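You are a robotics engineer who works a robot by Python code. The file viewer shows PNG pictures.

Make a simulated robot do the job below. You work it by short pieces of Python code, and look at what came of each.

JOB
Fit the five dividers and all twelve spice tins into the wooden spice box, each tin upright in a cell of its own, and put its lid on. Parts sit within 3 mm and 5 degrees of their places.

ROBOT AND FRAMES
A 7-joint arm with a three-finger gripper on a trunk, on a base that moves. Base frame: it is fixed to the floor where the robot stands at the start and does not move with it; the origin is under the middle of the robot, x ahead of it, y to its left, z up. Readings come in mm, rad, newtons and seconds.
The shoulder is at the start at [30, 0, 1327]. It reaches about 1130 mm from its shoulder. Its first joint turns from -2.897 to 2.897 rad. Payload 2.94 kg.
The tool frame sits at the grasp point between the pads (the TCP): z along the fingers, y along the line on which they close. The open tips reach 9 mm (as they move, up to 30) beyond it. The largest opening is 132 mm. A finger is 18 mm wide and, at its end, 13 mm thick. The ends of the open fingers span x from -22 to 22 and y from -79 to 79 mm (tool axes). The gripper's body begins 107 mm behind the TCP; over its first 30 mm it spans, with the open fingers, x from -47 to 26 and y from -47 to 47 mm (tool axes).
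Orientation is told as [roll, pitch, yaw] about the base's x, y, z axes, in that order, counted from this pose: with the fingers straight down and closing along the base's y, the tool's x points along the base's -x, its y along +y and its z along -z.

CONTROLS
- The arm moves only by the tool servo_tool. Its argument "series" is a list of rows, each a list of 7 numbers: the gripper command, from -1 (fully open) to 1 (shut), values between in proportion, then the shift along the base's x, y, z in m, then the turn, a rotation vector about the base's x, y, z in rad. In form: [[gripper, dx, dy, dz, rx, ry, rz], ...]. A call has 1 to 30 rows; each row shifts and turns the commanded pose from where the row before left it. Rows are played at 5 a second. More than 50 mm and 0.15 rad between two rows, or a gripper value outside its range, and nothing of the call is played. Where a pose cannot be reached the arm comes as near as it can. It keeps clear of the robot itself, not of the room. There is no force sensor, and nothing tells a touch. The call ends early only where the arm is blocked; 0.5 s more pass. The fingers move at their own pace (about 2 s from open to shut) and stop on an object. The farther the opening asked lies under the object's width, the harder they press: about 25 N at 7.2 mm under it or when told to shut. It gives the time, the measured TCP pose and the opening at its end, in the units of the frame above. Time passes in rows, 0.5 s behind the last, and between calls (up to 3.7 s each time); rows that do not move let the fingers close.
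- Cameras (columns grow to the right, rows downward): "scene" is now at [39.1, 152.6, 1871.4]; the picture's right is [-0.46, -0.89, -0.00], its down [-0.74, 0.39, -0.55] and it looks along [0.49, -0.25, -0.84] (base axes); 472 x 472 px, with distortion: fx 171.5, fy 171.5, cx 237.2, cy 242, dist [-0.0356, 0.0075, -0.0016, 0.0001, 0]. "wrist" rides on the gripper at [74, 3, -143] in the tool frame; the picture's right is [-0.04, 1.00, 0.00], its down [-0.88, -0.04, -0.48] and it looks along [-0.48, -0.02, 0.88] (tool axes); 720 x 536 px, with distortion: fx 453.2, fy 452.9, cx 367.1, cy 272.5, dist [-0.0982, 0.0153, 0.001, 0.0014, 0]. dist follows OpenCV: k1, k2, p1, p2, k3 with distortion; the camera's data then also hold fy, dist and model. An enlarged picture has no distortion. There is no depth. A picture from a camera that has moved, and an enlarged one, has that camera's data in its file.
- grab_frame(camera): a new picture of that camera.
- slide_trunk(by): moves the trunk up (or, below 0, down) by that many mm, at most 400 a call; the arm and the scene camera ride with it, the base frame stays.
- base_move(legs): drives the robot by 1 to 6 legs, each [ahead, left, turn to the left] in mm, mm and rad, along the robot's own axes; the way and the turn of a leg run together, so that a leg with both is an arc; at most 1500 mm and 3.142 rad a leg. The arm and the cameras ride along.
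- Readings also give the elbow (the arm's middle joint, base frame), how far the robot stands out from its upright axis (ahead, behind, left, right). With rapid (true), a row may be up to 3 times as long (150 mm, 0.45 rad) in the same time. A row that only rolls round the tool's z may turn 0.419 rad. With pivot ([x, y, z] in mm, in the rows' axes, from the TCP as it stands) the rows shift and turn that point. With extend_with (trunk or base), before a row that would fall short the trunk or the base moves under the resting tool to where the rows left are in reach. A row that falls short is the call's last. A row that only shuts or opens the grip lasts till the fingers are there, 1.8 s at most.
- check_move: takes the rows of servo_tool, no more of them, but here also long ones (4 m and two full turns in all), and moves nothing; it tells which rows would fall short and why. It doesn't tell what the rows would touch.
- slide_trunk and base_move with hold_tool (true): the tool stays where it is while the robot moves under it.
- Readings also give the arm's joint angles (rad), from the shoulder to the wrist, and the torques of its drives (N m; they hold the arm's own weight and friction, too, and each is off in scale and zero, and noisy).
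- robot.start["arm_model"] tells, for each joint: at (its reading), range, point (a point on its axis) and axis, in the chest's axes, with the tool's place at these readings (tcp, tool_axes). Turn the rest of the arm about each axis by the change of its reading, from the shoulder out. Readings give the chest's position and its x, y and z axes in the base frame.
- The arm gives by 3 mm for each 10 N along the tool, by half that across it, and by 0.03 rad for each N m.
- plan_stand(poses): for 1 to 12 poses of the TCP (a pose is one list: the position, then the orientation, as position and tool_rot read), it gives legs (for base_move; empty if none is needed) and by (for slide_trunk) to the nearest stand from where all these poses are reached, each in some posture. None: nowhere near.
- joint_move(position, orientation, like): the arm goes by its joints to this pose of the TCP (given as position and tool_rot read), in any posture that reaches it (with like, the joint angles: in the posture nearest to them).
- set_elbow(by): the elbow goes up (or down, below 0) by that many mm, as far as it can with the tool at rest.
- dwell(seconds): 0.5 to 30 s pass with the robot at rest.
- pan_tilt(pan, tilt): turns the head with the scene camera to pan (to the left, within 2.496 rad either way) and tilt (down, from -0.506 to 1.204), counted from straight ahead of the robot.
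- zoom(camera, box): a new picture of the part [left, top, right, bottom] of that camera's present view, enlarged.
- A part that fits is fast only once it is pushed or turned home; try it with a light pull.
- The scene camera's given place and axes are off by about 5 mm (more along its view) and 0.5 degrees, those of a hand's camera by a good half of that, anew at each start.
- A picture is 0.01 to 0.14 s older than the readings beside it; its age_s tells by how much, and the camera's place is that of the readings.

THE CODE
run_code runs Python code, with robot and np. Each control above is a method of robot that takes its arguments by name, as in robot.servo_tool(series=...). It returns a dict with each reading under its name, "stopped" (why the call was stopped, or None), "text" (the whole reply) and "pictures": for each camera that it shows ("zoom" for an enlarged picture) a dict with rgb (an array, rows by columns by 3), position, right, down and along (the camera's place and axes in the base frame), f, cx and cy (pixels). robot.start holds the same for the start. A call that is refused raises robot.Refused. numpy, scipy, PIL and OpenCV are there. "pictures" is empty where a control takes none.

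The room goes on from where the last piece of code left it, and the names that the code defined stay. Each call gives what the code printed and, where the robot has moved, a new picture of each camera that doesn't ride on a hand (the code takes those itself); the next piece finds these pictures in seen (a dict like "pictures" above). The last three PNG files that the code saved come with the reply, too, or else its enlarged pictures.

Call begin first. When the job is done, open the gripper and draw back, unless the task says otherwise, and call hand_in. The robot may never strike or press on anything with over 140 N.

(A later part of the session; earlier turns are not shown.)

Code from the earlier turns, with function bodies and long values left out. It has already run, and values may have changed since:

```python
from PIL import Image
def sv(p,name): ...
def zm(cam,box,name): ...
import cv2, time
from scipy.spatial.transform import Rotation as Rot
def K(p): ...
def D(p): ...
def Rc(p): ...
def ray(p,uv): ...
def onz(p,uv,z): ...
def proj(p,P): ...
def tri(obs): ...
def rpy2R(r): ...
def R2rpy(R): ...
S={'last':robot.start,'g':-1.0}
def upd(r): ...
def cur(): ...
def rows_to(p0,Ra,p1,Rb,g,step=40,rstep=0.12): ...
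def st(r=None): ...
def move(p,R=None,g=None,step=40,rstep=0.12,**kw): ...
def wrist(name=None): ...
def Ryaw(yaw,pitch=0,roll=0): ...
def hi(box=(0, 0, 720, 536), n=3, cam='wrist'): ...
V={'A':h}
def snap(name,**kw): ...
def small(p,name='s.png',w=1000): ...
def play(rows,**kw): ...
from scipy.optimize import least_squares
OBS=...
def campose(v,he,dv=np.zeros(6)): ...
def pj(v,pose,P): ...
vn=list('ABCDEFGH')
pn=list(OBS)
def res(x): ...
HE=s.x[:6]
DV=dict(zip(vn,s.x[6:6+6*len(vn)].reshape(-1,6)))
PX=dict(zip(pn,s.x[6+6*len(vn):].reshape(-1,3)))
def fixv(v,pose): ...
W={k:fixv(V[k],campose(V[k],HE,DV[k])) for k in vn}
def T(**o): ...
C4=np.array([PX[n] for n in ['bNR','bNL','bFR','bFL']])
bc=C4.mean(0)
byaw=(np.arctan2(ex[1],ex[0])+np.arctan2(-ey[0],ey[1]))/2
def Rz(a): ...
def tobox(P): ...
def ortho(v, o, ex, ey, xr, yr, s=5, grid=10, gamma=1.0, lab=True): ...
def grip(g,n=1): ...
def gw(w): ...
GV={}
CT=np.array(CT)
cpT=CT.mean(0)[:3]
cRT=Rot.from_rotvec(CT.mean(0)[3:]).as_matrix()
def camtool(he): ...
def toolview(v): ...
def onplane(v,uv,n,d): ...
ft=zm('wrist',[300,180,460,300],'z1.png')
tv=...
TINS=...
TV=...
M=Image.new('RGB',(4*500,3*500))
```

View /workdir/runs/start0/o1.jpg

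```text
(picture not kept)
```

```python
from scipy.ndimage import map_coordinates
def prep(v):
    if 'lg' not in v:
        v['lg']=np.log(cv2.GaussianBlur(v['rgb'].astype(np.float32),(0,0),0.8)+12)
        v['ok']=cv2.erode((v['rgb'].max(2)>0).astype(np.uint8),np.ones((9,9),np.uint8),borderValue=0,borderType=cv2.BORDER_CONSTANT)>0
    return v
def occluded(P,c,cubs):
    # P (n,3) and camera c in the cuboids' frame
    d=c-P; occ=np.zeros(len(P),bool)
    with np.errstate(divide='ignore',invalid='ignore'):
        for lo,hi_ in cubs:
            t1=(np.array(lo)+0.15-P)/d; t2=(np.array(hi_)-0.15-P)/d
            tn=np.minimum(t1,t2).max(1); tf=np.maximum(t1,t2).min(1)
            occ|=(tn<tf)&(tf>0)&(tn<1)
    return occ
def samples(segs,ds=4.0,counts=None):
    P=[];Tn=[];cn=[]
    for i,(a,b) in enumerate(segs):
        a=np.array(a,float);b=np.array(b,float);L=np.linalg.norm(b-a)
        n=counts[i] if counts is not None else max(3,int(L/ds)); cn.append(n)
        t=(np.arange(n)+0.5)/n; P.append(a+t[:,None]*(b-a)); Tn.append(np.tile((b-a)/L,(n,1)))
    return np.vstack(P),np.vstack(Tn),cn
def search(v,uv,nr,R,thr=0.012):
    ks=np.arange(-R,R+0.01,0.5); tg=np.c_[-nr[:,1],nr[:,0]]; prof=0
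    for s_ in (-3,-1.5,0,1.5,3):
        q=(uv+s_*tg)[:,None,:]+ks[None,:,None]*nr[:,None,:]
        prof=prof+cv2.remap(v['lg'],q[...,0].astype(np.float32),q[...,1].astype(np.float32),cv2.INTER_LINEAR)/5
    g=np.linalg.norm(prof[:,2:]-prof[:,:-2],axis=2)/np.sqrt(3); k=ks[1:-1]
    pk=np.zeros_like(g,bool); pk[:,1:-1]=(g[:,1:-1]>=g[:,:-2])&(g[:,1:-1]>=g[:,2:])
    sc_=g*pk*np.exp(-0.5*(k/(0.7*R))**2); j=sc_.argmax(1).clip(1,len(k)-2); i=np.arange(len(uv))
    a,b,c=g[i,j-1],g[i,j],g[i,j+1]; off=0.25*(a-c)/np.minimum(a-2*b+c,-1e-9)
    return k[j]+off.clip(-.5,.5),(b>thr)&pk[i,j]
def measure(v,pose,P,Tn,R,vis=None,mask=None,thr=0.012):
    prep(v); uv=pj(v,pose,P); tg=pj(v,pose,P+Tn*0.5)-uv; tg/=np.linalg.norm(tg,axis=1)[:,None]+1e-9; nr=np.c_[tg[:,1],-tg[:,0]]
    H,Wd=v['ok'].shape; ui=np.round(uv).astype(int)
    ok=(ui[:,0]>R)&(ui[:,0]<Wd-R)&(ui[:,1]>R)&(ui[:,1]<H-R)&(((P-pose[0])@pose[1])[:,2]>10)
    ui=np.c_[ui[:,0].clip(0,Wd-1),ui[:,1].clip(0,H-1)]
    ok&=v['ok'][ui[:,1],ui[:,0]]
    if mask is not None: ok&=~mask[ui[:,1],ui[:,0]]
    if vis is not None: ok&=vis
    idx=np.where(ok)[0]
    if len(idx)==0: return idx,np.zeros((0,2)),np.zeros((0,2))
    d,good=search(v,uv[idx],nr[idx],R,thr); idx=idx[good]
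    return idx,uv[idx]+d[good,None]*nr[idx],nr[idx]
def polymask(v,polys_n):
    m=np.zeros(v['rgb'].shape[:2],np.uint8)
    for pl in polys_n: cv2.fillPoly(m,[np.round(np.array(pl)*v['f']+[v['cx'],v['cy']]).astype(np.int32)],1)
    return m>0
def norml(v,pl,s=1): return (np.array(pl,float)*s-[v['cx'],v['cy']])/v['f']
MOPEN=[norml(V['A'],q) for q in ([(580,675),(605,800),(510,930),(400,1090),(300,1225),(420,1480),(500,1400),(1560,1370),(1650,1290),(1740,1260),(1550,960),(1460,840),(1490,550),(1620,545),(1800,630),(2010,760),(2010,1600),(-50,1600),(-50,1040),(160,900),(310,780),(470,680)],)]
# box model: frame origin at the centre on z=0 (world heights)
BP=dict(ox=95.5,oy=126.7,wx=86.7,wy=117.7,lx=80.8,ly=111.8,zt=875.3,zl=847,zf=813,sw=3.35,a1=-28.2,a2=39.2,b1=-64.6,b2=14.6,b3=52.5)
def box_segs(B):
    s=[]
    def rect(x,y,z,m=3):
        for sg in (-1,1): s.append(((sg*x,-y+m,z),(sg*x,y-m,z))); s.append(((-x+m,sg*y,z),(x-m,sg*y,z)))
    rect(B['ox'],B['oy'],B['zt']); rect(B['wx'],B['wy'],B['zt']); rect(B['lx'],B['ly'],B['zf'])
    A=[-B['lx']-4,B['a1'],B['a2'],B['lx']+4]; Bb=[-B['ly']-4,B['b1'],B['b2'],B['b3'],B['ly']+4]
    for sg in (-1,1):
        for i in range(3):
            for y in (B['ly'],B['wy']): s.append(((A[i]+6,sg*y,B['zl']),(A[i+1]-6,sg*y,B['zl'])))
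        for i in range(4):
            for x in (B['lx'],B['wx']): s.append(((sg*x,Bb[i]+6,B['zl']),(sg*x,Bb[i+1]-6,B['zl'])))
        for e in (-1,1):
            for a in A[1:3]: s.append(((a+e*B['sw'],sg*B['ly'],B['zl']-2.5),(a+e*B['sw'],sg*B['ly'],B['zl']-15)))
            for b_ in Bb[1:4]: s.append(((sg*B['lx'],b_+e*B['sw'],B['zl']-2.5),(sg*B['lx'],b_+e*B['sw'],B['zl']-15)))
    return s
def box_cubs(B):
    c=[]
    for sg in (-1,1):
        for (xa,xb,y,z) in [(B['wx'],B['ox'],B['oy'],B['zt']),(B['lx'],B['wx'],B['wy'],B['zl'])]:
            c.append(((min(sg*xa,sg*xb),-y,799),(max(sg*xa,sg*xb),y,z)))
        for (ya,yb,x,z) in [(B['wy'],B['oy'],B['ox'],B['zt']),(B['ly'],B['wy'],B['wx'],B['zl'])]:
            c.append(((-x,min(sg*ya,sg*yb),799),(x,max(sg*ya,sg*yb),z)))
    return c
BOX=np.array([bc[0],bc[1],byaw])
def inbox(pose,BOX): Q=Rz(BOX[2]); return (pose[0]-[BOX[0],BOX[1],0])@Q, Q.T@pose[1]
bk=list(BP); bv=list('ADFGHBC')
_,_,cnt=samples(box_segs(BP))
def unpack(x): return x[:6],dict(zip(vn,x[6:54].reshape(-1,6))),x[54:57],dict(zip(bk,x[57:57+len(bk)])),x[57+len(bk):].reshape(-1,3)
x=np.r_[HE,np.concatenate([DV[k] for k in vn]),BOX,[BP[k] for k in bk],np.concatenate([PX[n] for n in pn])]
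for R in (6,4,3):
    he,dv,bo,B,X=unpack(x); P,Tn,_=samples(box_segs(B),counts=cnt); MS={}
    for k in bv:
        ps=inbox(campose(V[k],he,dv[k]),bo); MS[k]=measure(V[k],ps,P,Tn,R,~occluded(P,ps[0],box_cubs(B)),polymask(V[k],MOPEN))
    def res2(x):
        he,dv,bo,B,X=unpack(x); P,_,_=samples(box_segs(B),counts=cnt); PS={k:campose(V[k],he,dv[k]) for k in vn}; r=[]
        for k in bv:
            i,q,nr=MS[k]; r.append(((pj(V[k],inbox(PS[k],bo),P[i])-q)*nr).sum(1)/2.0)
        r+=[(pj(V[k],PS[k],X[i])-uv)/1.2 for i,n in enumerate(pn) for k,uv in OBS[n].items() if n[0]!='b']
        d=x[6:54].reshape(-1,6)
        return np.concatenate(r+[he[:3]/3,he[3:]/0.006,(d[:,:3]/1.0).ravel(),(d[:,3:]/0.002).ravel(),(X[:4]-C4).ravel()])
    s=least_squares(res2,x,loss='soft_l1',x_scale='jac',max_nfev=25); x=s.x
    print(R,{k:len(MS[k][0]) for k in bv},np.median(np.abs(s.fun))*2)
he,dv,bo,B,X=unpack(x)
np.set_printoptions(precision=4); print(he,bo); print({k:round(v,2) for k,v in B.items()}); 
for k in vn: print(k,dv[k])
```

```text
6 {'A': 837, 'D': 910, 'F': 876, 'G': 872, 'H': 275, 'B': 229, 'C': 145} 0.39992308308586755
4 {'A': 837, 'D': 910, 'F': 876, 'G': 872, 'H': 277, 'B': 230, 'C': 116} 0.3973579832941849
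3 {'A': 829, 'D': 909, 'F': 876, 'G': 872, 'H': 277, 'B': 230, 'C': 117} 0.3534309894444744
[-0.7297 -0.8114  1.4956  0.0011  0.0012 -0.0027] [ 601.2817 -187.1303    0.3628]
{'ox': np.float64(95.67), 'oy': np.float64(126.51), 'wx': np.float64(87.09), 'wy': np.float64(118.08), 'lx': np.float64(81.08), 'ly': np.float64(112.26), 'zt': np.float64(875.48), 'zl': np.float64(846.94), 'zf': np.float64(811.09), 'sw': np.float64(3.24), 'a1': np.float64(-27.92), 'a2': np.float64(39.99), 'b1': np.float64(-65.07), 'b2': np.float64(15.0), 'b3': np.float64(53.03)}
A [-0.7545 -0.2899  1.8643 -0.0001  0.0006  0.0005]
B [-0.6491 -0.3287  1.4627  0.0003 -0.0002 -0.    ]
C [-0.1371  0.0514 -0.5467 -0.      0.0014  0.0024]
D [ 0.6247 -0.1138  0.0981  0.002   0.     -0.0006]
E [ 1.1938  0.0474 -1.0008 -0.0003  0.0003 -0.0017]
F [-0.2185  0.2879 -0.3368  0.0009  0.0022  0.0007]
G [ 0.107   0.0098 -0.9714 -0.0015  0.0022 -0.0007]
H [ 0.0937  0.336   0.4346 -0.0001  0.0007 -0.0003]
at 56 s; pictures: none, as the robot has not moved
```

```python
HE=he.copy(); DV=dv; BOX=bo.copy(); BP={k:float(v) for k,v in B.items()}; PX=dict(zip(pn,X))
W={k:fixv(V[k],campose(V[k],HE,DV[k])) for k in vn}
DP=dict(LL=117.3,LS=86.3,t=3.0,h=18.0,sw=3.3,tab=5.9)
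SL={'L':[-65,15,53],'S':[-28,40]}
def div_segs(kind,Dm=DP):
    L=Dm['LL'] if kind=='L' else Dm['LS']; t=Dm['t']; h=Dm['h']; s=[]
    xs=[-L]+(SL['L'] if kind=='L' else [])+[L]
    for e in (-1,1):
        for i in range(len(xs)-1): s.append(((xs[i]+7,e*t,0),(xs[i+1]-7,e*t,0)))
        s.append(((e*L,-t+.8,0),(e*L,t-.8,0)))
        for f in (-1,1):
            s.append(((e*L,f*t,-1.5),(e*L,f*t,-h+1.5)))
            s.append(((e*(L-1),f*t,-h),(e*(L-4.5),f*t,-h)))
            s.append(((e*(L-Dm['tab']),f*t,-h-1.5),(e*(L-Dm['tab']),f*t,-h-8)))
            for a in SL[kind]:
                s.append(((a+e*Dm['sw'],f*t,-3),(a+e*Dm['sw'],f*t,-h+2)) if kind=='L' else ((a+e*Dm['sw'],f*t,-h-1.5),(a+e*Dm['sw'],f*t,-h-7)))
    return s
def div_cubs(kind,Dm=DP):
    L=Dm['LL'] if kind=='L' else Dm['LS']; t=Dm['t']; h=Dm['h']
    return [((-L,-t,-h),(L,t,0)),((-L+Dm['tab'],-t,-2*h),(L-Dm['tab'],t,-h))]
# x,y,z,yaw of each divider (local +x goes to the box's +by for long, +bx for short ones)
hp=np.pi/2+0.0225
DIV={'S1':[469.6,160.5,849.4,hp-np.pi],'L1':[514.3,161.3,849.4,hp-np.pi],'S2':[559.4,162.3,849.4,hp],'S3':[604.4,163.3,849.4,hp-np.pi],'L2':[649.3,164.2,849.4,hp]}
dn=list(DIV); dk=list(DP); dcnt={k:samples(div_segs(k),ds=3)[2] for k in 'LS'}
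def inobj(pose,o): Q=Rz(o[3]); return (pose[0]-o[:3])@Q,Q.T@pose[1]
def wp(v): return np.array(v['position'],float),Rc(v)
x=np.r_[np.array([DIV[k] for k in dn]).ravel(),[DP[k] for k in dk]]
for R in (7,5,3):
    O=x[:20].reshape(5,4); Dm=dict(zip(dk,x[20:])); MS=[]
    for j,n in enumerate(dn):
        P,Tn,_=samples(div_segs(n[0],Dm),counts=dcnt[n[0]]); Pw=P@Rz(O[j,3]).T+O[j,:3]
        for k in 'BCE':
            occ=np.zeros(len(P),bool)
            for j2,n2 in enumerate(dn): occ|=occluded((Pw-O[j2,:3])@Rz(O[j2,3]),inobj(wp(W[k]),O[j2])[0],div_cubs(n2[0],Dm))
            MS.append((j,k,measure(V[k],inobj(wp(W[k]),O[j]),P,Tn,R,~occ,polymask(V[k],MOPEN))))
    def res3(x):
        O=x[:20].reshape(5,4); Dm=dict(zip(dk,x[20:])); PP={k:samples(div_segs(k,Dm),counts=dcnt[k])[0] for k in 'LS'}
        return np.concatenate([((pj(V[k],inobj(wp(W[k]),O[j]),PP[dn[j][0]][i])-q)*nr).sum(1) for j,k,(i,q,nr) in MS])
    s=least_squares(res3,x,loss='soft_l1',f_scale=0.7,x_scale='jac'); x=s.x; print(R,len(s.fun),np.median(abs(s.fun)))
O=x[:20].reshape(5,4); print(O); print(dict(zip(dk,x[20:].round(2))))
def overlay(v,items,crop=None,scale=1):
    im=v['rgb'].copy()
    if crop is None: crop=(0,0,im.shape[1],im.shape[0])
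    im=im[crop[1]:crop[3],crop[0]:crop[2]]; im=np.ascontiguousarray(cv2.resize(im,None,fx=scale,fy=scale,interpolation=cv2.INTER_AREA if scale<1 else cv2.INTER_CUBIC))
    for pose,P,col in items:
        for u in pj(v,pose,P):
            u=(u-crop[:2]+0.5)*scale-0.5
            if np.all(np.abs(u)<5000): cv2.circle(im,(int(round(u[0]*8)),int(round(u[1]*8))),8,col,-1,cv2.LINE_AA,3)
    return Image.fromarray(im)
overlay(V['E'],[(inobj(wp(W['E']),O[j]),samples(div_segs(n[0]),ds=3)[0],(0,0,255)) for j,n in enumerate(dn)],(520,440,1560,1060)).save('s1.png')
```

```text
7 1967 0.416408884749078
5 1959 0.40840054225852795
3 1938 0.3967484786066148
[[469.2326 161.072  849.7834  -1.5509]
 [514.2259 161.6075 849.6115  -1.5507]
 [558.9785 162.4114 849.7462   1.5916]
 [603.9336 163.3268 849.6303  -1.5498]
 [648.8025 164.2013 849.7304   1.5916]]
{'LL': np.float64(116.93), 'LS': np.float64(86.05), 't': np.float64(3.1), 'h': np.float64(17.27), 'sw': np.float64(3.29), 'tab': np.float64(5.92)}
at 56 s; pictures: s1.png
```

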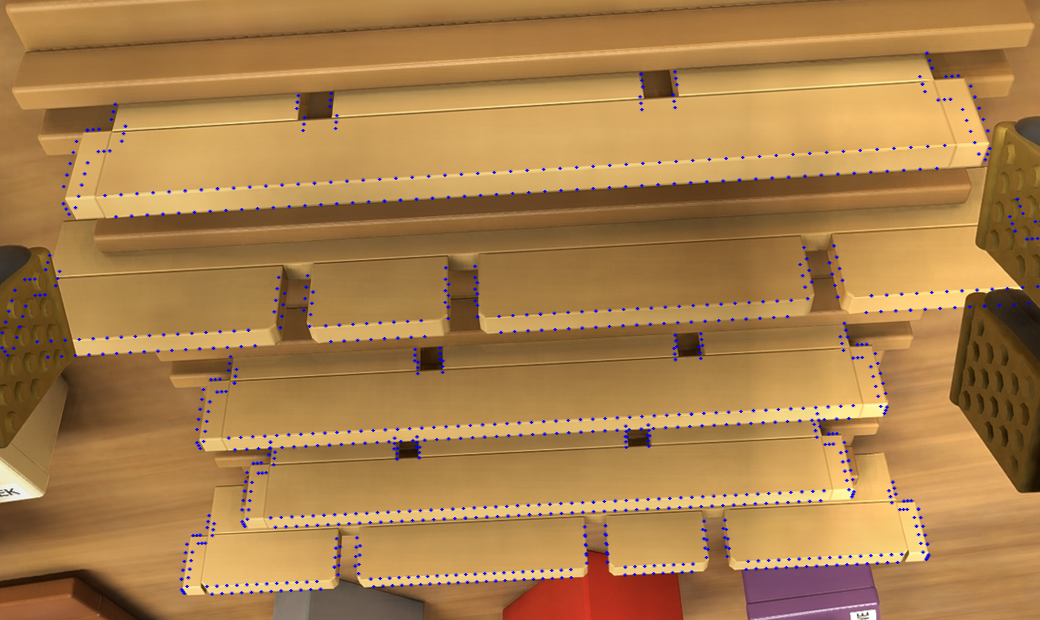

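```python
DIV=dict(zip(dn,O.copy())); DP=dict(LL=117.0,LS=86.0,t=3.03,h=17.5,sw=3.3,tab=5.95)
div_segs.__defaults__=(DP,); div_cubs.__defaults__=(DP,)
G6=GV[6]
BODY=[(200,750),(238,702),(770,685),(790,670),(830,645),(900,645),(1010,715),(1010,800),(200,800)]
M22=[norml(G6,q,1.367) for q in ([(437,310),(475,306),(483,335),(478,400),(463,480),(455,520),(436,520),(432,545),(412,560),(385,630),(355,705),(205,750),(250,660),(345,490),(345,455),(375,425),(377,390),(398,370),(400,340),(432,335)],
 [(548,265),(595,262),(600,283),(635,292),(635,320),(660,335),(658,372),(695,395),(695,440),(810,650),(900,645),(1000,720),(1000,750),(660,750),(655,690),(622,595),(600,575),(597,560),(575,555),(565,470),(550,400)],BODY)]
M6=[norml(G6,q,1.367) for q in ([(460,312),(503,308),(506,345),(502,400),(495,470),(492,523),(472,523),(470,548),(445,565),(410,640),(380,705),(205,750),(250,690),(385,500),(385,465),(410,435),(410,395),(428,378),(428,345),(457,335)],
 [(523,268),(570,265),(574,287),(605,295),(605,325),(624,340),(622,380),(652,400),(652,445),(815,655),(900,645),(1000,720),(1000,750),(630,750),(628,690),(592,605),(565,590),(562,565),(543,562),(535,470),(526,380)],BODY)]
def fmask(v,polys,d=7): return cv2.dilate(polymask(v,polys).astype(np.uint8),np.ones((2*d+1,2*d+1),np.uint8))>0
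# 4x4 poses
def TT(p,R): M=np.eye(4); M[:3,:3]=R; M[:3,3]=p; return M
def inv(M): return np.linalg.inv(M)
def ap(M,P): return np.asarray(P,float)@M[:3,:3].T+M[:3,3]
def dT(x,c=(0,0,0)):
    R=Rot.from_rotvec(x[3:6]).as_matrix(); c=np.array(c,float); return TT(c-R@c+x[:3],R)
def v6(M): return np.r_[M[:3,3],Rot.from_matrix(M[:3,:3]).as_rotvec()]
def ps(M): return M[:3,3],M[:3,:3]
TC=TT(*camtool(HE))   # camera in tool
def camW(v): return TT(*campose(v,HE))
def toolW(v): return camW(v)@inv(TC)
def fitpose(v,Tco,segs,cubs,mask,sig,c=(0,0,0),Rs=(16,8,4,3),ds=3,extra=None,thr=0.012):
    # Tco: object in camera; returns refined. sig: prior sigmas in object frame about c
    P,Tn,_=samples(segs,ds); x=np.zeros(6); sig=np.array(sig,float)
    for R in Rs:
        pose=ps(inv(Tco@dT(x,c))); vis=~occluded(P,pose[0],cubs)
        if extra is not None: vis&=extra(P,pose)
        i,q,nr=measure(v,pose,P,Tn,R,vis,mask,thr)
        f=lambda x: np.r_[((pj(v,ps(inv(Tco@dT(x,c))),P[i])-q)*nr).sum(1)/1.5,x/sig]
        def loss(z):
            k=max(0.5,R/6.)**2; r=np.array([k*np.log1p(z/k),1/(1+z/k),-1/k/(1+z/k)**2]); r[0,-6:]=z[-6:]; r[1,-6:]=1; r[2,-6:]=0; return r
        s=least_squares(f,x,loss=loss,x_scale=sig); x=s.x
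    e=np.abs(s.fun[:-6])*1.5
    return Tco@dT(x,c),dict(n=len(i),nvis=int(vis.sum()),med=round(float(np.median(e)),2),inl=round(float((e<1.2).mean()),2),x=x,P=P[i])
def look(name='v',**kw):
    upd(robot.dwell(seconds=0.5)); v=hi(**kw); V[name]=v; return v
def ov(v,items,crop=None,scale=0.5,name='s1.png'):
    overlay(v,[(ps(inv(Tco)),P,col) for Tco,P,col in items],crop,scale).save(name)
def rel(dp=(0,0,0),rv=(0,0,0),n=None,g=None,step=30,rstep=0.1,**kw):
    dp=np.array(dp,float); rv=np.array(rv,float)
    if g is not None: S['g']=g
    n=n or int(max(1,np.ceil(np.linalg.norm(dp)/step),np.ceil(np.linalg.norm(rv)/rstep)))
    return play([[S['g'],*(dp/n/1000),*(rv/n)]]*n,**kw)
def relT(Tnow,Tgoal,**kw):
    return rel(Tgoal[:3,3]-Tnow[:3,3],Rot.from_matrix(Tgoal[:3,:3]@Tnow[:3,:3].T).as_rotvec(),**kw)
def divW(n): return TT(DIV[n][:3],Rz(DIV[n][3]))
def graspT(xo,zo,flip=False): return TT([xo,0,zo],Ryaw(0.0 if flip else np.pi))   # tool in divider; not flipped: tool x = local +x
G=divW('L2')@graspT(-10,50)
move([600,150,1000],Ryaw(-0.8),g=gw(22)); move(G[:3,3],G[:3,:3]); st()
v=look()
Tco,inf=fitpose(v,inv(camW(v))@divW('L2'),div_segs('L'),div_cubs('L'),fmask(v,M22),[2,2,1.5,0.003,0.003,0.005],Rs=(20,10,5,3))
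print({k:inf[k] for k in inf if k!='P'}); print('tool in divider',v6(inv(Tco)@inv(TC)@inv(TT([0,0,0],Ryaw(np.pi)))))
ov(v,[(Tco,inf['P'],(0,0,255))])
```

```text
t 60.7 pos [652.1 156.  897.2] rot [ 0.002  0.001 -1.556] w 21.6 q [-0.244  1.082 -0.124  1.705  0.     0.468  1.801] elb [423.5, 99.1, 1521.1] stop None
{'n': 140, 'nvis': 174, 'med': 0.22, 'inl': 0.97, 'x': array([-0.8904, -0.7293, -0.5889,  0.0001, -0.0003, -0.0007])}
tool in divider [-8.292  -0.0633 49.9924 -0.0045  0.0002 -0.0029]
at 61 s; pictures: scene, s1.png
```

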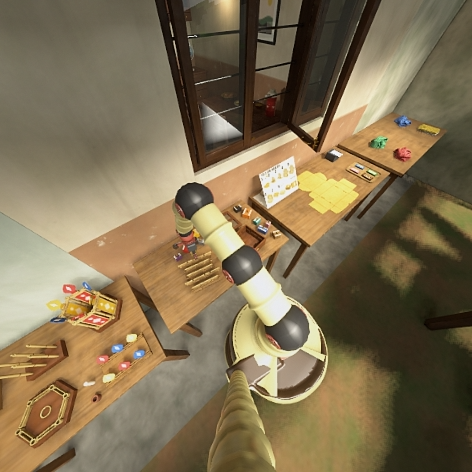

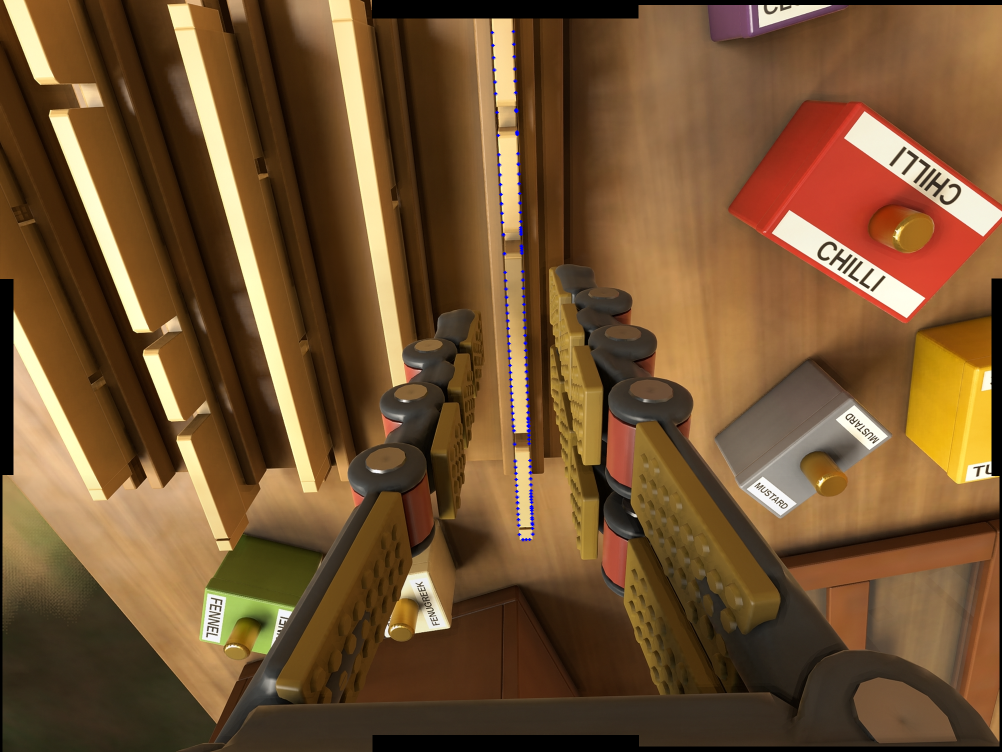

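```python
def toolin(Tco): return inv(Tco)@inv(TC)
def show(n,M): print(n,np.round(M[:3,3],2),np.round(Rot.from_matrix(M[:3,:3]).as_rotvec(),4))
def pinf(inf): print({k:(np.round(inf[k],4) if k=='x' else inf[k]) for k in inf if k!='P'})
Tw=toolW(v); Tdw=camW(v)@Tco
relT(Tw,Tdw@graspT(-9,13),step=15); st()
grip(1); upd(robot.dwell(seconds=0.5)); st()
v=look()
Tco,inf=fitpose(v,inv(camW(v))@Tdw,div_segs('L'),div_cubs('L'),fmask(v,M6),[2,2,1.0,0.003,0.003,0.005],Rs=(20,10,5,3)); pinf(inf)
FL=TT([0,0,0],Ryaw(np.pi))
show('div in tool',TC@Tco@FL)
ov(v,[(Tco,inf['P'],(0,0,255))])
```

```text
t 62.2 pos [648.5 153.8 861.9] rot [-0.003 -0.002 -1.545] w 21.6 q [-0.244  1.141 -0.103  1.662 -0.002  0.438  1.791] elb [433.9, 103.1, 1493.5] stop None
t 63.8 pos [649.5 153.9 862.4] rot [-0.004 -0.004 -1.548] w 5.8 q [-0.244  1.143 -0.105  1.658 -0.005  0.442  1.798] elb [433.9, 103.1, 1493.5] stop None
{'n': 102, 'nvis': 168, 'med': 0.39, 'inl': 0.95, 'x': array([ 1.4972,  2.2159, -0.1653, -0.0003, -0.0011, -0.0007])}
div in tool [11.01 -0.18 12.35] [-0.0046  0.004   0.0026]
at 64 s; pictures: scene, s1.png
```

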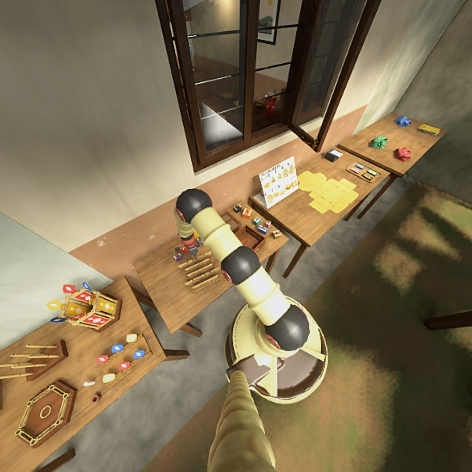

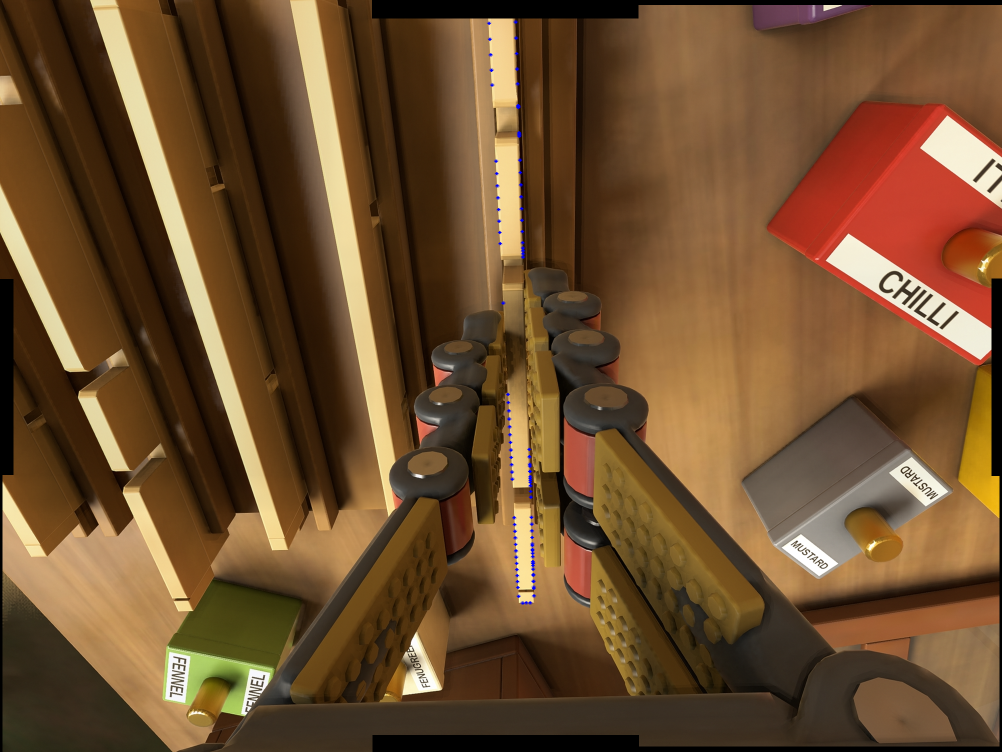

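```python
Tdt=TC@Tco     # divider in tool
rel((0,0,20),n=3); rel((0,0,70),n=3); st()
def boxW(): return TT([BOX[0],BOX[1],0],Rz(BOX[2]))
def slotL(a,z): return TT([a,0,z],Rz(np.pi/2))   # long divider (top centre) in the box frame
Gt=boxW()@slotL(40,875.5+36+15)@inv(Tdt)
move(Gt[:3,3]+[0,0,20],Gt[:3,:3],step=30); move(Gt[:3,3],Gt[:3,:3]); st()
v=look()
BS=box_segs(BP); BCB=box_cubs(BP)
def heldmask(v,Tco,cubs,d=6):
    m=np.zeros(v['rgb'].shape[:2],np.uint8)
    for lo,hi_ in cubs:
        P=np.array([[x,y,z] for x in (lo[0],hi_[0]) for y in (lo[1],hi_[1]) for z in (lo[2],hi_[2])])
        cv2.fillConvexPoly(m,cv2.convexHull(np.round(pj(v,ps(inv(Tco)),P)).astype(np.int32)),1)
    return cv2.dilate(m,np.ones((2*d+1,2*d+1),np.uint8))>0
Tcd,inf=fitpose(v,inv(TC)@Tdt,div_segs('L'),div_cubs('L'),fmask(v,M6),[1,1,0.5,0.002,0.005,0.005],Rs=(8,5,3)); pinf(inf)
Tcb,infb=fitpose(v,inv(camW(v))@boxW(),BS,BCB,fmask(v,M6)|heldmask(v,Tcd,div_cubs('L')),[3,3,3,0.005,0.005,0.008],c=(0,0,860),Rs=(20,10,5,3)); pinf(infb)
show('div in tool',TC@Tcd@FL)
show('div vs slot',inv(slotL(40,847))@inv(Tcb)@Tcd)
ov(v,[(Tcd,inf['P'],(0,0,255)),(Tcb,infb['P'],(0,255,0))])
```

```text
t 66.6 pos [651.2 153.7 951.1] rot [-0.005 -0.004 -1.545] w 5.8 q [-0.243  0.986 -0.117  1.73  -0.003  0.543  1.792] elb [405.1, 92.5, 1558.5] stop None
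t 70.9 pos [ 643.  -184.2  939.1] rot [-0.002 -0.003 -1.194] w 5.8 q [ 0.291  0.979 -0.037  1.679 -0.007  0.511  0.911] elb [404.1, -114.5, 1549.7] stop None
{'n': 102, 'nvis': 168, 'med': 0.35, 'inl': 0.84, 'x': array([-0.1207,  0.0833, -0.1401,  0.0003, -0.0001,  0.0029])}
{'n': 620, 'nvis': 1294, 'med': 0.35, 'inl': 0.92, 'x': array([-0.2525,  1.1274,  0.6883,  0.001 ,  0.0033,  0.0021])}
div in tool [10.89 -0.27 12.5 ] [-0.0043  0.0041 -0.0003]
div vs slot [-2.11  1.5  78.9 ] [-0.0033  0.0013  0.0118]
at 71 s; pictures: scene, s1.png
```

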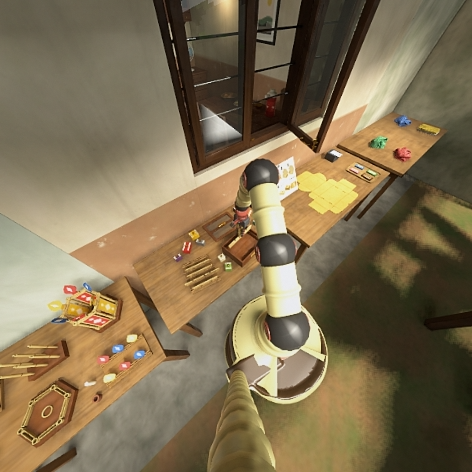

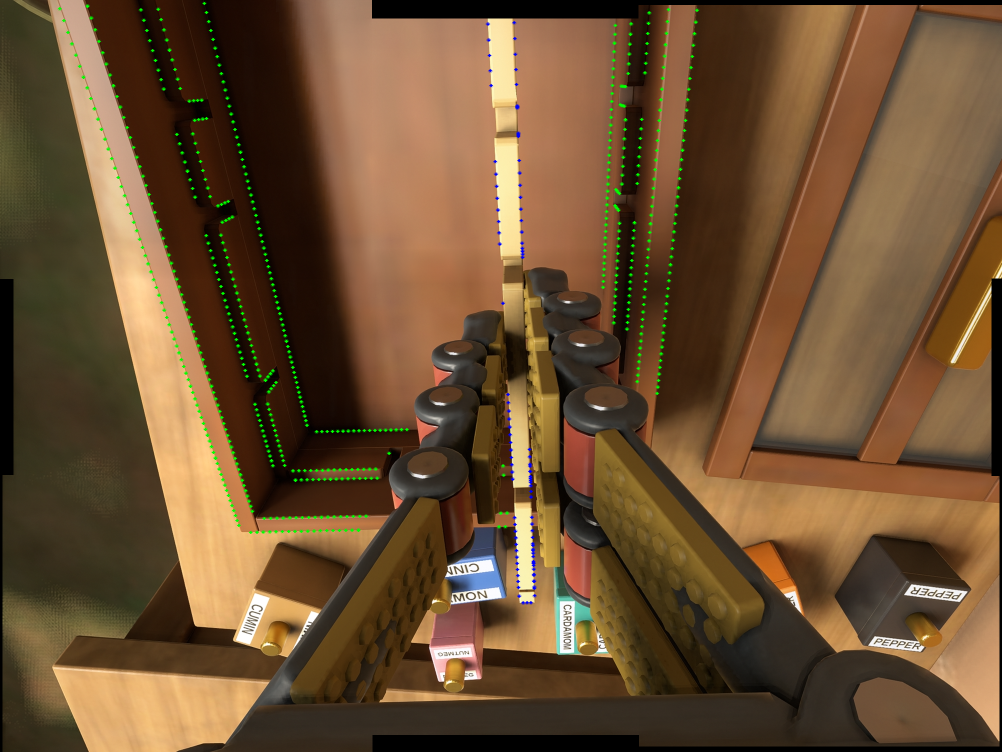

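```python
a=overlay(v,[(ps(inv(Tcd)),inf['P'],(0,0,255))],(940,30,1100,600),2)
b=overlay(v,[(ps(inv(Tcd)),inf['P'],(0,0,255))],(980,760,1140,1230),2.4)
M=Image.new('RGB',(720,1140)); M.paste(a,(0,0)); M.paste(b,(330,0)); M.save('s1.png')
# top view of the held divider, rectified
vd=fixv(v,ps(inv(Tcd)))
ortho(vd,[0,0,0],[1,0,0],[0,1,0],(-122,80),(-8,8),s=8,grid=5).save('s2.png')
```

```text
at 71 s; pictures: s1.png, s2.png
```

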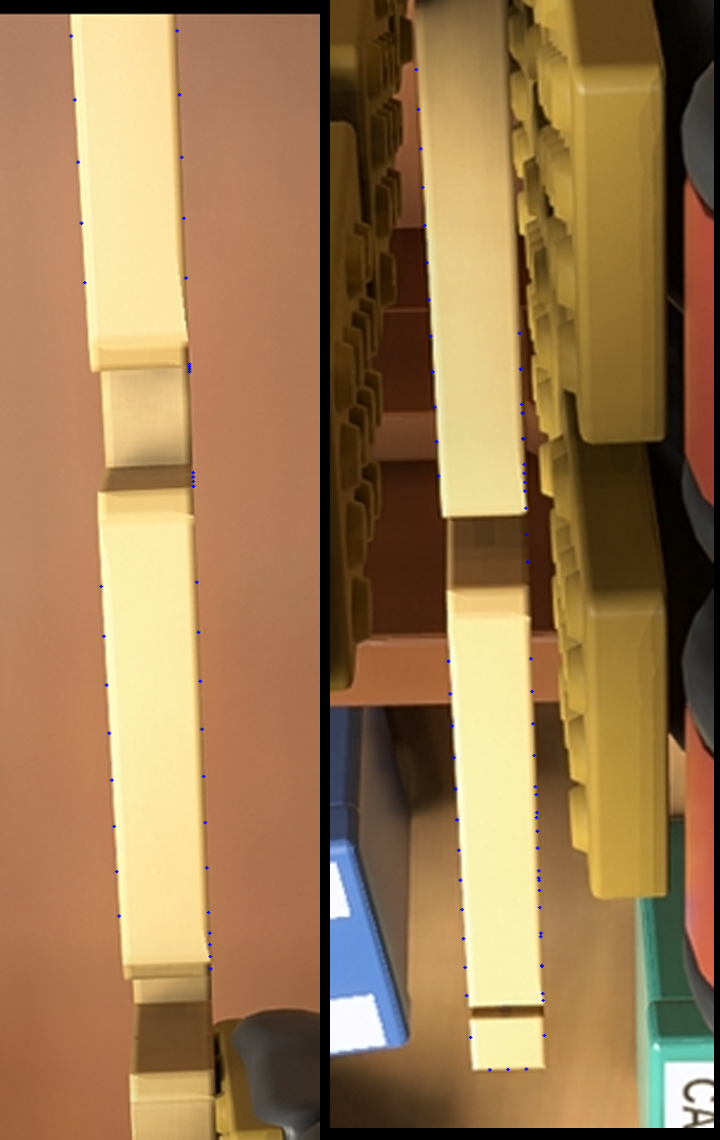

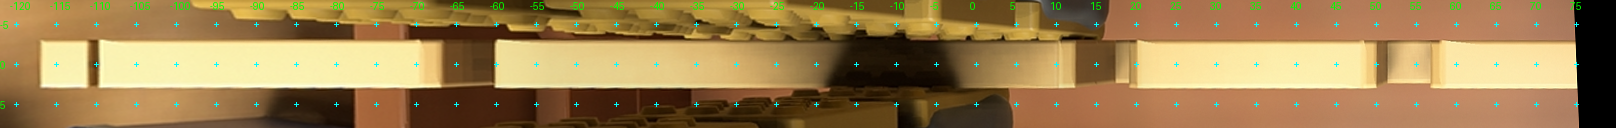

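```python
def held_segs(kind):
    L=DP['LL'] if kind=='L' else DP['LS']; t=3.0; s=[]
    xs=[-L]+(SL['L'] if kind=='L' else [])+[L]
    for e in (-1,1):
        for i in range(len(xs)-1): s.append(((xs[i]+6,e*t,0),(xs[i+1]-6,e*t,0)))
        for r_ in range(3):
            s.append(((e*L,-t+.8+r_*.1,0),(e*L,t-.8,0)))
            if kind=='L':
                for a in SL['L']: s.append(((a+e*4.8,-t+.8+r_*.1,0),(a+e*4.8,t-.8,0)))
    return s
H={}
def track(kind,goal,pic=True,sigd=(0.7,0.5,0.4,0.002,0.004,0.004)):
    v=look()
    Tcd,inf=fitpose(v,inv(TC)@H['Tdt'],held_segs(kind),div_cubs(kind),fmask(v,M6),sigd,Rs=(8,5,3))
    Tcb,infb=fitpose(v,inv(camW(v))@boxW(),BS,BCB+H.get('occ',[]),fmask(v,M6)|heldmask(v,Tcd,div_cubs(kind)),[3,3,3,0.005,0.005,0.008],c=(0,0,860),Rs=(20,10,5,3))
    E=inv(goal)@inv(Tcb)@Tcd
    H.update(v=v,Tcd=Tcd,Tcb=Tcb,E=E,goal=goal,Tdt=TC@Tcd)
    print('fit',inf['n'],inf['inl'],infb['n'],infb['inl'],'inhand',np.round(v6(TC@Tcd@FL)*[1,1,1,1e3,1e3,1e3],1),'ERR',np.round(v6(E)*[1,1,1,1e3,1e3,1e3],2),'rd',S['last']['position'])
    if pic: ov(v,[(Tcd,inf['P'],(0,0,255)),(Tcb,infb['P'],(0,255,0))])
    return E
def correct(z,off=(0,0),yaw=0,gain=1.0,rot=(1,1,1),**kw):
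    # move the held thing to the goal, z above it
    Tw=toolW(H['v']); Gw=camW(H['v'])@H['Tcb']@H['goal']; e=v6(H['E'])
    tgt=np.r_[e[0]+gain*(off[0]-e[0]),e[1]+gain*(off[1]-e[1]),z,e[3:]+gain*np.array(rot)*(np.array([0,0,yaw])-e[3:])]
    return relT(Tw,Gw@dT(tgt)@inv(H['Tdt']),**kw)
H['Tdt']=TC@Tcd
track('L',slotL(40,847),pic=False)
correct(51,step=10); track('L',slotL(40,847),pic=False)
correct(51); track('L',slotL(40,847),pic=False)
correct(51); track('L',slotL(40,847))
```

```text
fit 123 0.94 621 0.93 inhand [11.  -0.3 12.6 -4.3  2.1 -0.9] ERR [-1.95  1.69 78.93 -3.56  3.51 12.39] rd [642.1, -184.1, 938.3]
fit 125 0.98 621 0.79 inhand [11.  -0.3 12.8 -4.3  1.2 -1.2] ERR [ 0.35 -0.5  50.19 -3.42  4.55  4.21] rd [643.1, -182.1, 909.0]
fit 125 0.98 627 0.79 inhand [11.  -0.3 12.8 -4.3  0.9 -1.2] ERR [ 0.81  0.05 50.39  2.93 -2.52 -4.45] rd [644.1, -182.1, 910.5]
fit 125 0.97 621 0.8 inhand [11.  -0.3 12.8 -4.3  0.8 -1.3] ERR [-0.05 -0.41 51.8  -1.7   2.85 -4.37] rd [644.7, -182.7, 911.4]
at 76 s; pictures: scene, s1.png
```

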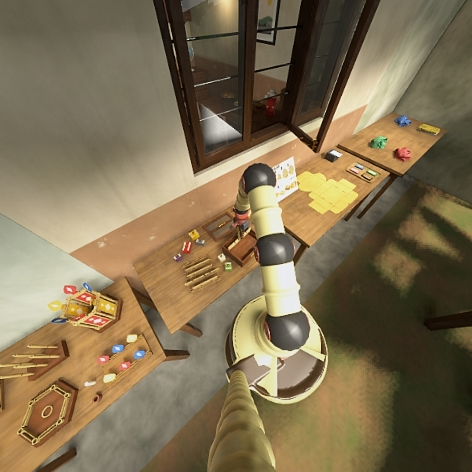

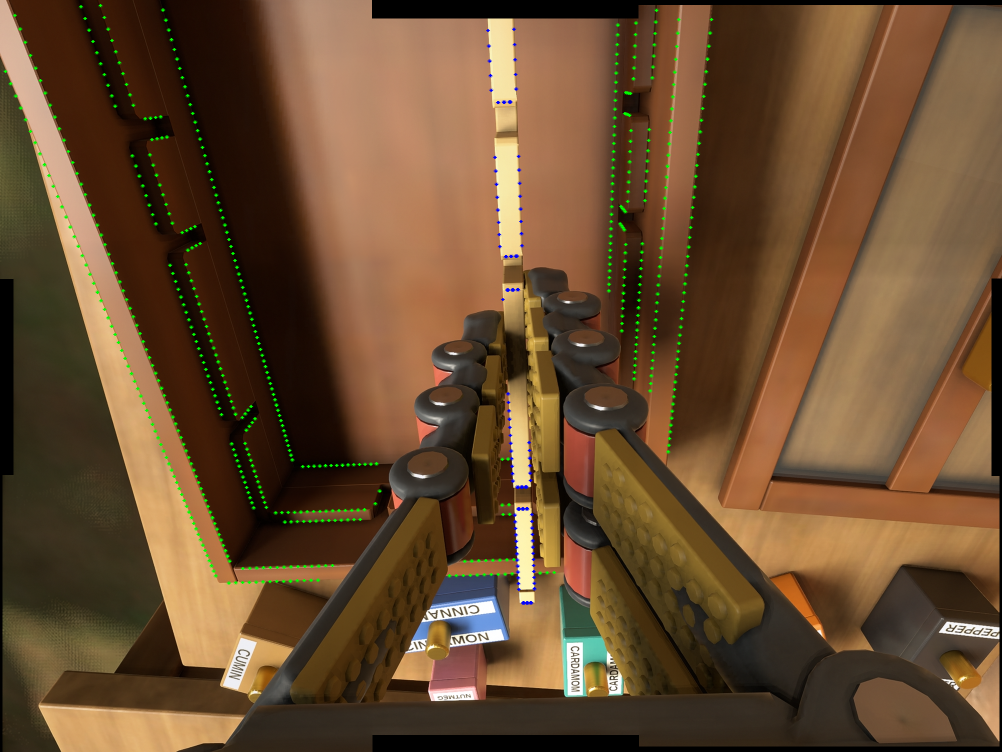

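```python
correct(41,gain=0.6,step=4); track('L',slotL(40,847),pic=False); print(S['last']['joint torques'])
if abs(H['E'][2,3]-41)<1.6:
    correct(30,gain=0.6,step=4); track('L',slotL(40,847)); print(S['last']['joint torques'])
```

```text
fit 125 1.0 622 0.79 inhand [11.  -0.3 12.8 -4.3  0.5 -1.5] ERR [-1.01  1.16 40.43 -0.35  1.43  3.9 ] rd [643.5, -181.5, 900.1]
[-1.52, -49.45, -16.31, -6.18, -0.19, 0.16, -0.1]
fit 125 1.0 603 0.76 inhand [11.  -0.3 12.8 -4.3  0.2 -1.5] ERR [-0.92 -0.04 30.36 -0.08  1.68  4.15] rd [643.1, -182.8, 889.7]
[-0.38, -48.98, -16.85, -6.73, -0.29, 0.18, -0.13]
at 78 s; pictures: scene, s1.png
```

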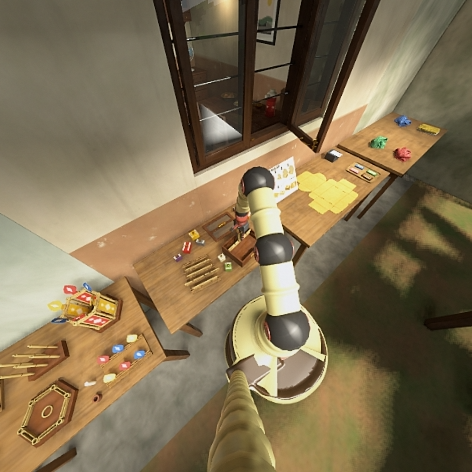

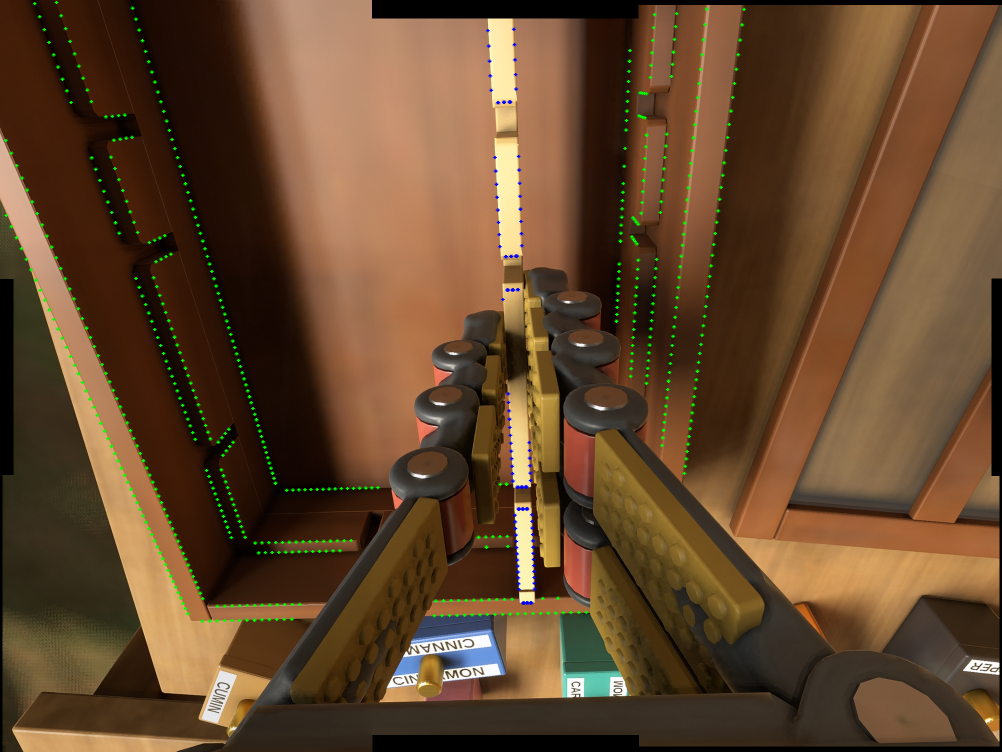

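```python
def descend(kind,goal,zs,gain=0.6,tol=1.6):
    for z in zs:
        correct(z,gain=gain,step=4); track(kind,goal,pic=(z==zs[-1])); print('   tq',S['last']['joint torques'])
        if H['E'][2,3]-z>tol: print('lagging'); track(kind,goal); return False
    return True
descend('L',slotL(40,847),[21,13,4])
```

```text
fit 125 1.0 588 0.76 inhand [11.  -0.3 12.8 -4.3 -0.5 -1.3] ERR [ 0.37 -0.63 20.8  -0.01  2.93 -5.71] rd [643.6, -181.4, 881.3]
   tq [-1.19, -48.83, -16.32, -5.75, -0.2, 0.42, -0.21]
fit 125 1.0 568 0.8 inhand [10.9 -0.3 12.9 -4.3  1.3 -1.3] ERR [-0.01  0.4  12.92 -0.83 -5.01 -0.4 ] rd [643.8, -181.4, 873.2]
   tq [-0.68, -48.48, -17.01, -5.39, 0.07, 0.48, -0.16]
fit 122 1.0 548 0.8 inhand [10.9 -0.2 12.8 -4.3  2.9 -0.9] ERR [-0.08 -0.32  5.04 -0.62 -9.04 -1.34] rd [645.0, -182.5, 864.7]
   tq [-2.71, -48.08, -15.6, -5.88, 0.09, 0.49, -0.22]
at 83 s; pictures: scene, s1.png
```

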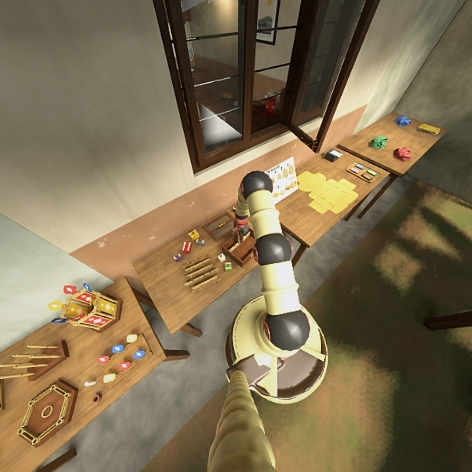

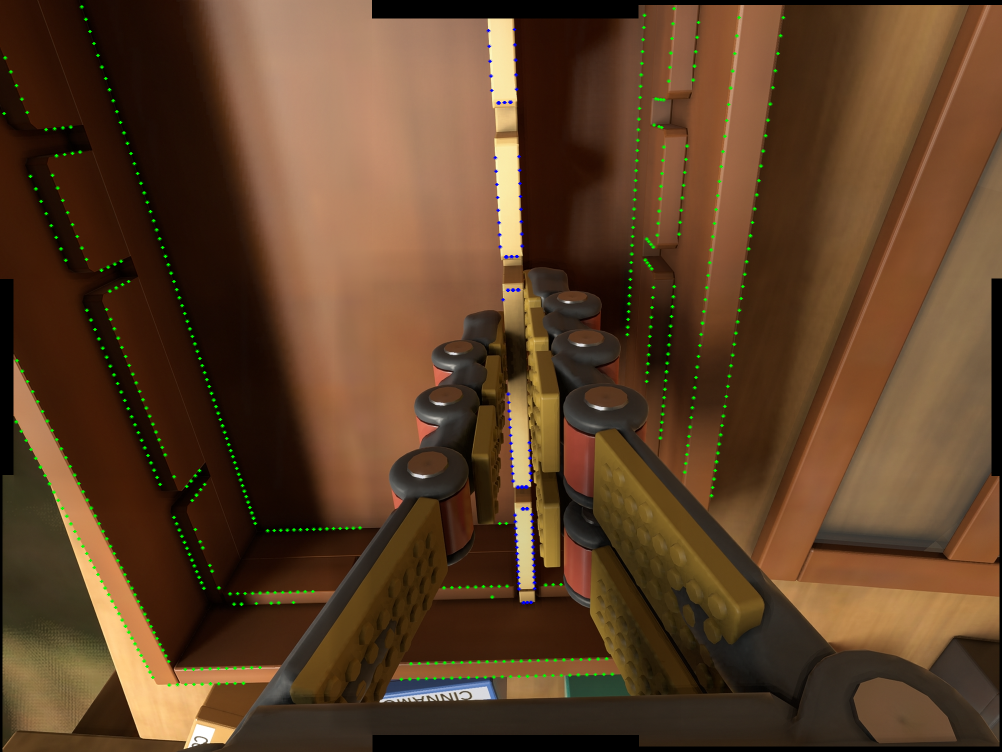

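```python
correct(0,gain=0.5,step=3); track('L',slotL(40,847),pic=False); print(S['last']['joint torques'])
rel((0,0,-2)); track('L',slotL(40,847)); print(S['last']['joint torques'])
```

```text
fit 119 1.0 541 0.8 inhand [10.9 -0.2 12.6 -4.2  3.6 -0.9] ERR [ 0.49 -0.3   0.21  0.33  6.54 -1.02] rd [643.6, -181.6, 859.3]
[-0.43, -47.53, -15.57, -6.49, 0.0, 0.39, -0.11]
fit 126 0.99 534 0.81 inhand [10.9 -0.2 12.6 -4.2  3.7 -1.1] ERR [ 0.49 -0.31  0.15  0.67  6.37 -1.02] rd [643.6, -181.6, 859.2]
[-2.5, -43.28, -14.73, -5.42, -0.18, -0.2, 0.14]
at 85 s; pictures: scene, s1.png
```

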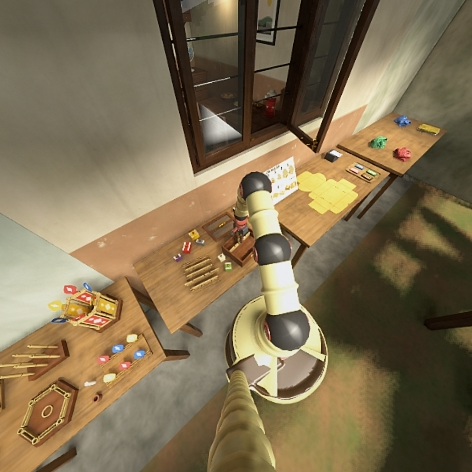

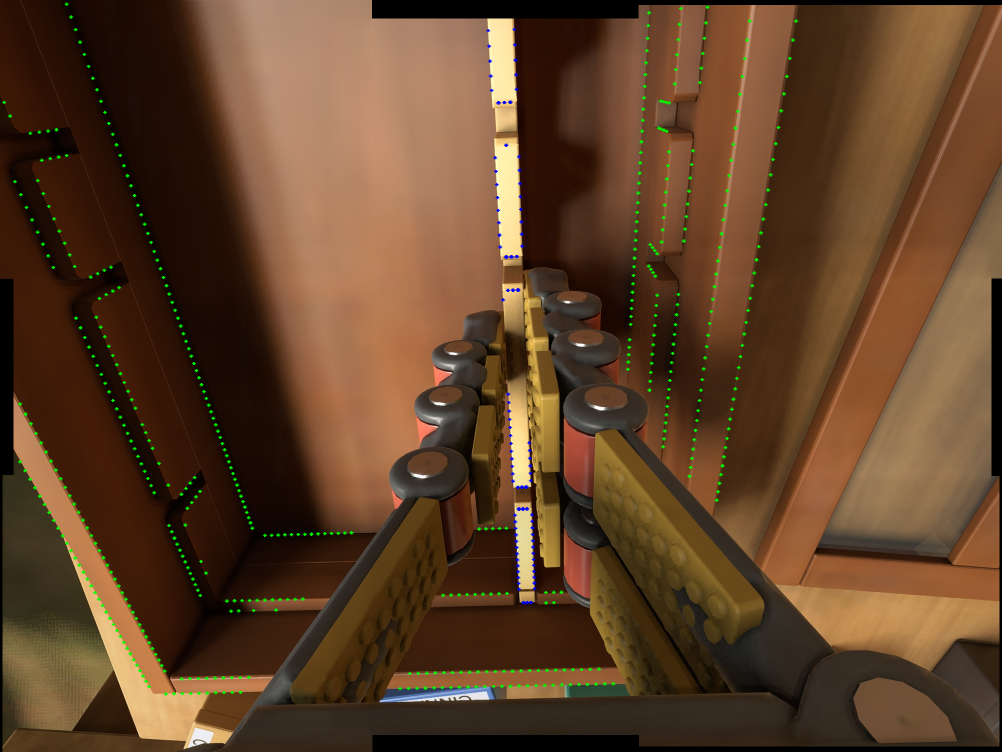

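```python
rel((0,0,1.5)); grip(gw(20)); rel((0,0,100),step=25); st()
vv=wrist('s2.png')
def pregrasp(n,xo,flip=False,pic=True):
    v=look(); k=n[0]
    Tco,inf=fitpose(v,inv(camW(v))@H.get('Tdw',divW(n)),div_segs(k)+held_segs(k),div_cubs(k),fmask(v,M22),[2,2,1.0,0.003,0.003,0.005],Rs=(20,10,5,3))
    print(n,inf['n'],inf['inl'],'tool vs grasp',np.round(v6(toolin(Tco)@inv(graspT(xo,13,flip)))*[1,1,1,1e3,1e3,1e3],2))
    H.update(v=v,Tdw=camW(v)@Tco,Tco=Tco)
    if pic: ov(v,[(Tco,inf['P'],(0,0,255))])
H.pop('Tdw',None)
G=divW('L1')@graspT(-10,50)
move([560,0,1000],Ryaw(0.2),g=gw(22)); move(G[:3,3]+[0,0,50],G[:3,:3]); move(G[:3,3],G[:3,:3],step=25); st()
pregrasp('L1',-10)
```

```text
t 87.2 pos [ 643.5 -180.7  957.6] rot [-0.006 -0.002 -1.208] w 19.9 q [ 0.288  0.932 -0.007  1.67  -0.005  0.545  0.923] elb [397.2, -107.8, 1561.2] stop None
t 94.6 pos [514.9 170.1 900.4] rot [-0.003  0.004  1.592] w 22.1 q [-0.339  0.803  0.209  1.902 -0.019  0.218 -1.236] elb [382.2, 123.8, 1566.5] stop None
L1 264 0.99 tool vs grasp [ 0.59 -0.09 39.19  6.07 -0.75  0.51]
at 95 s; pictures: scene, s2.png, s1.png
```

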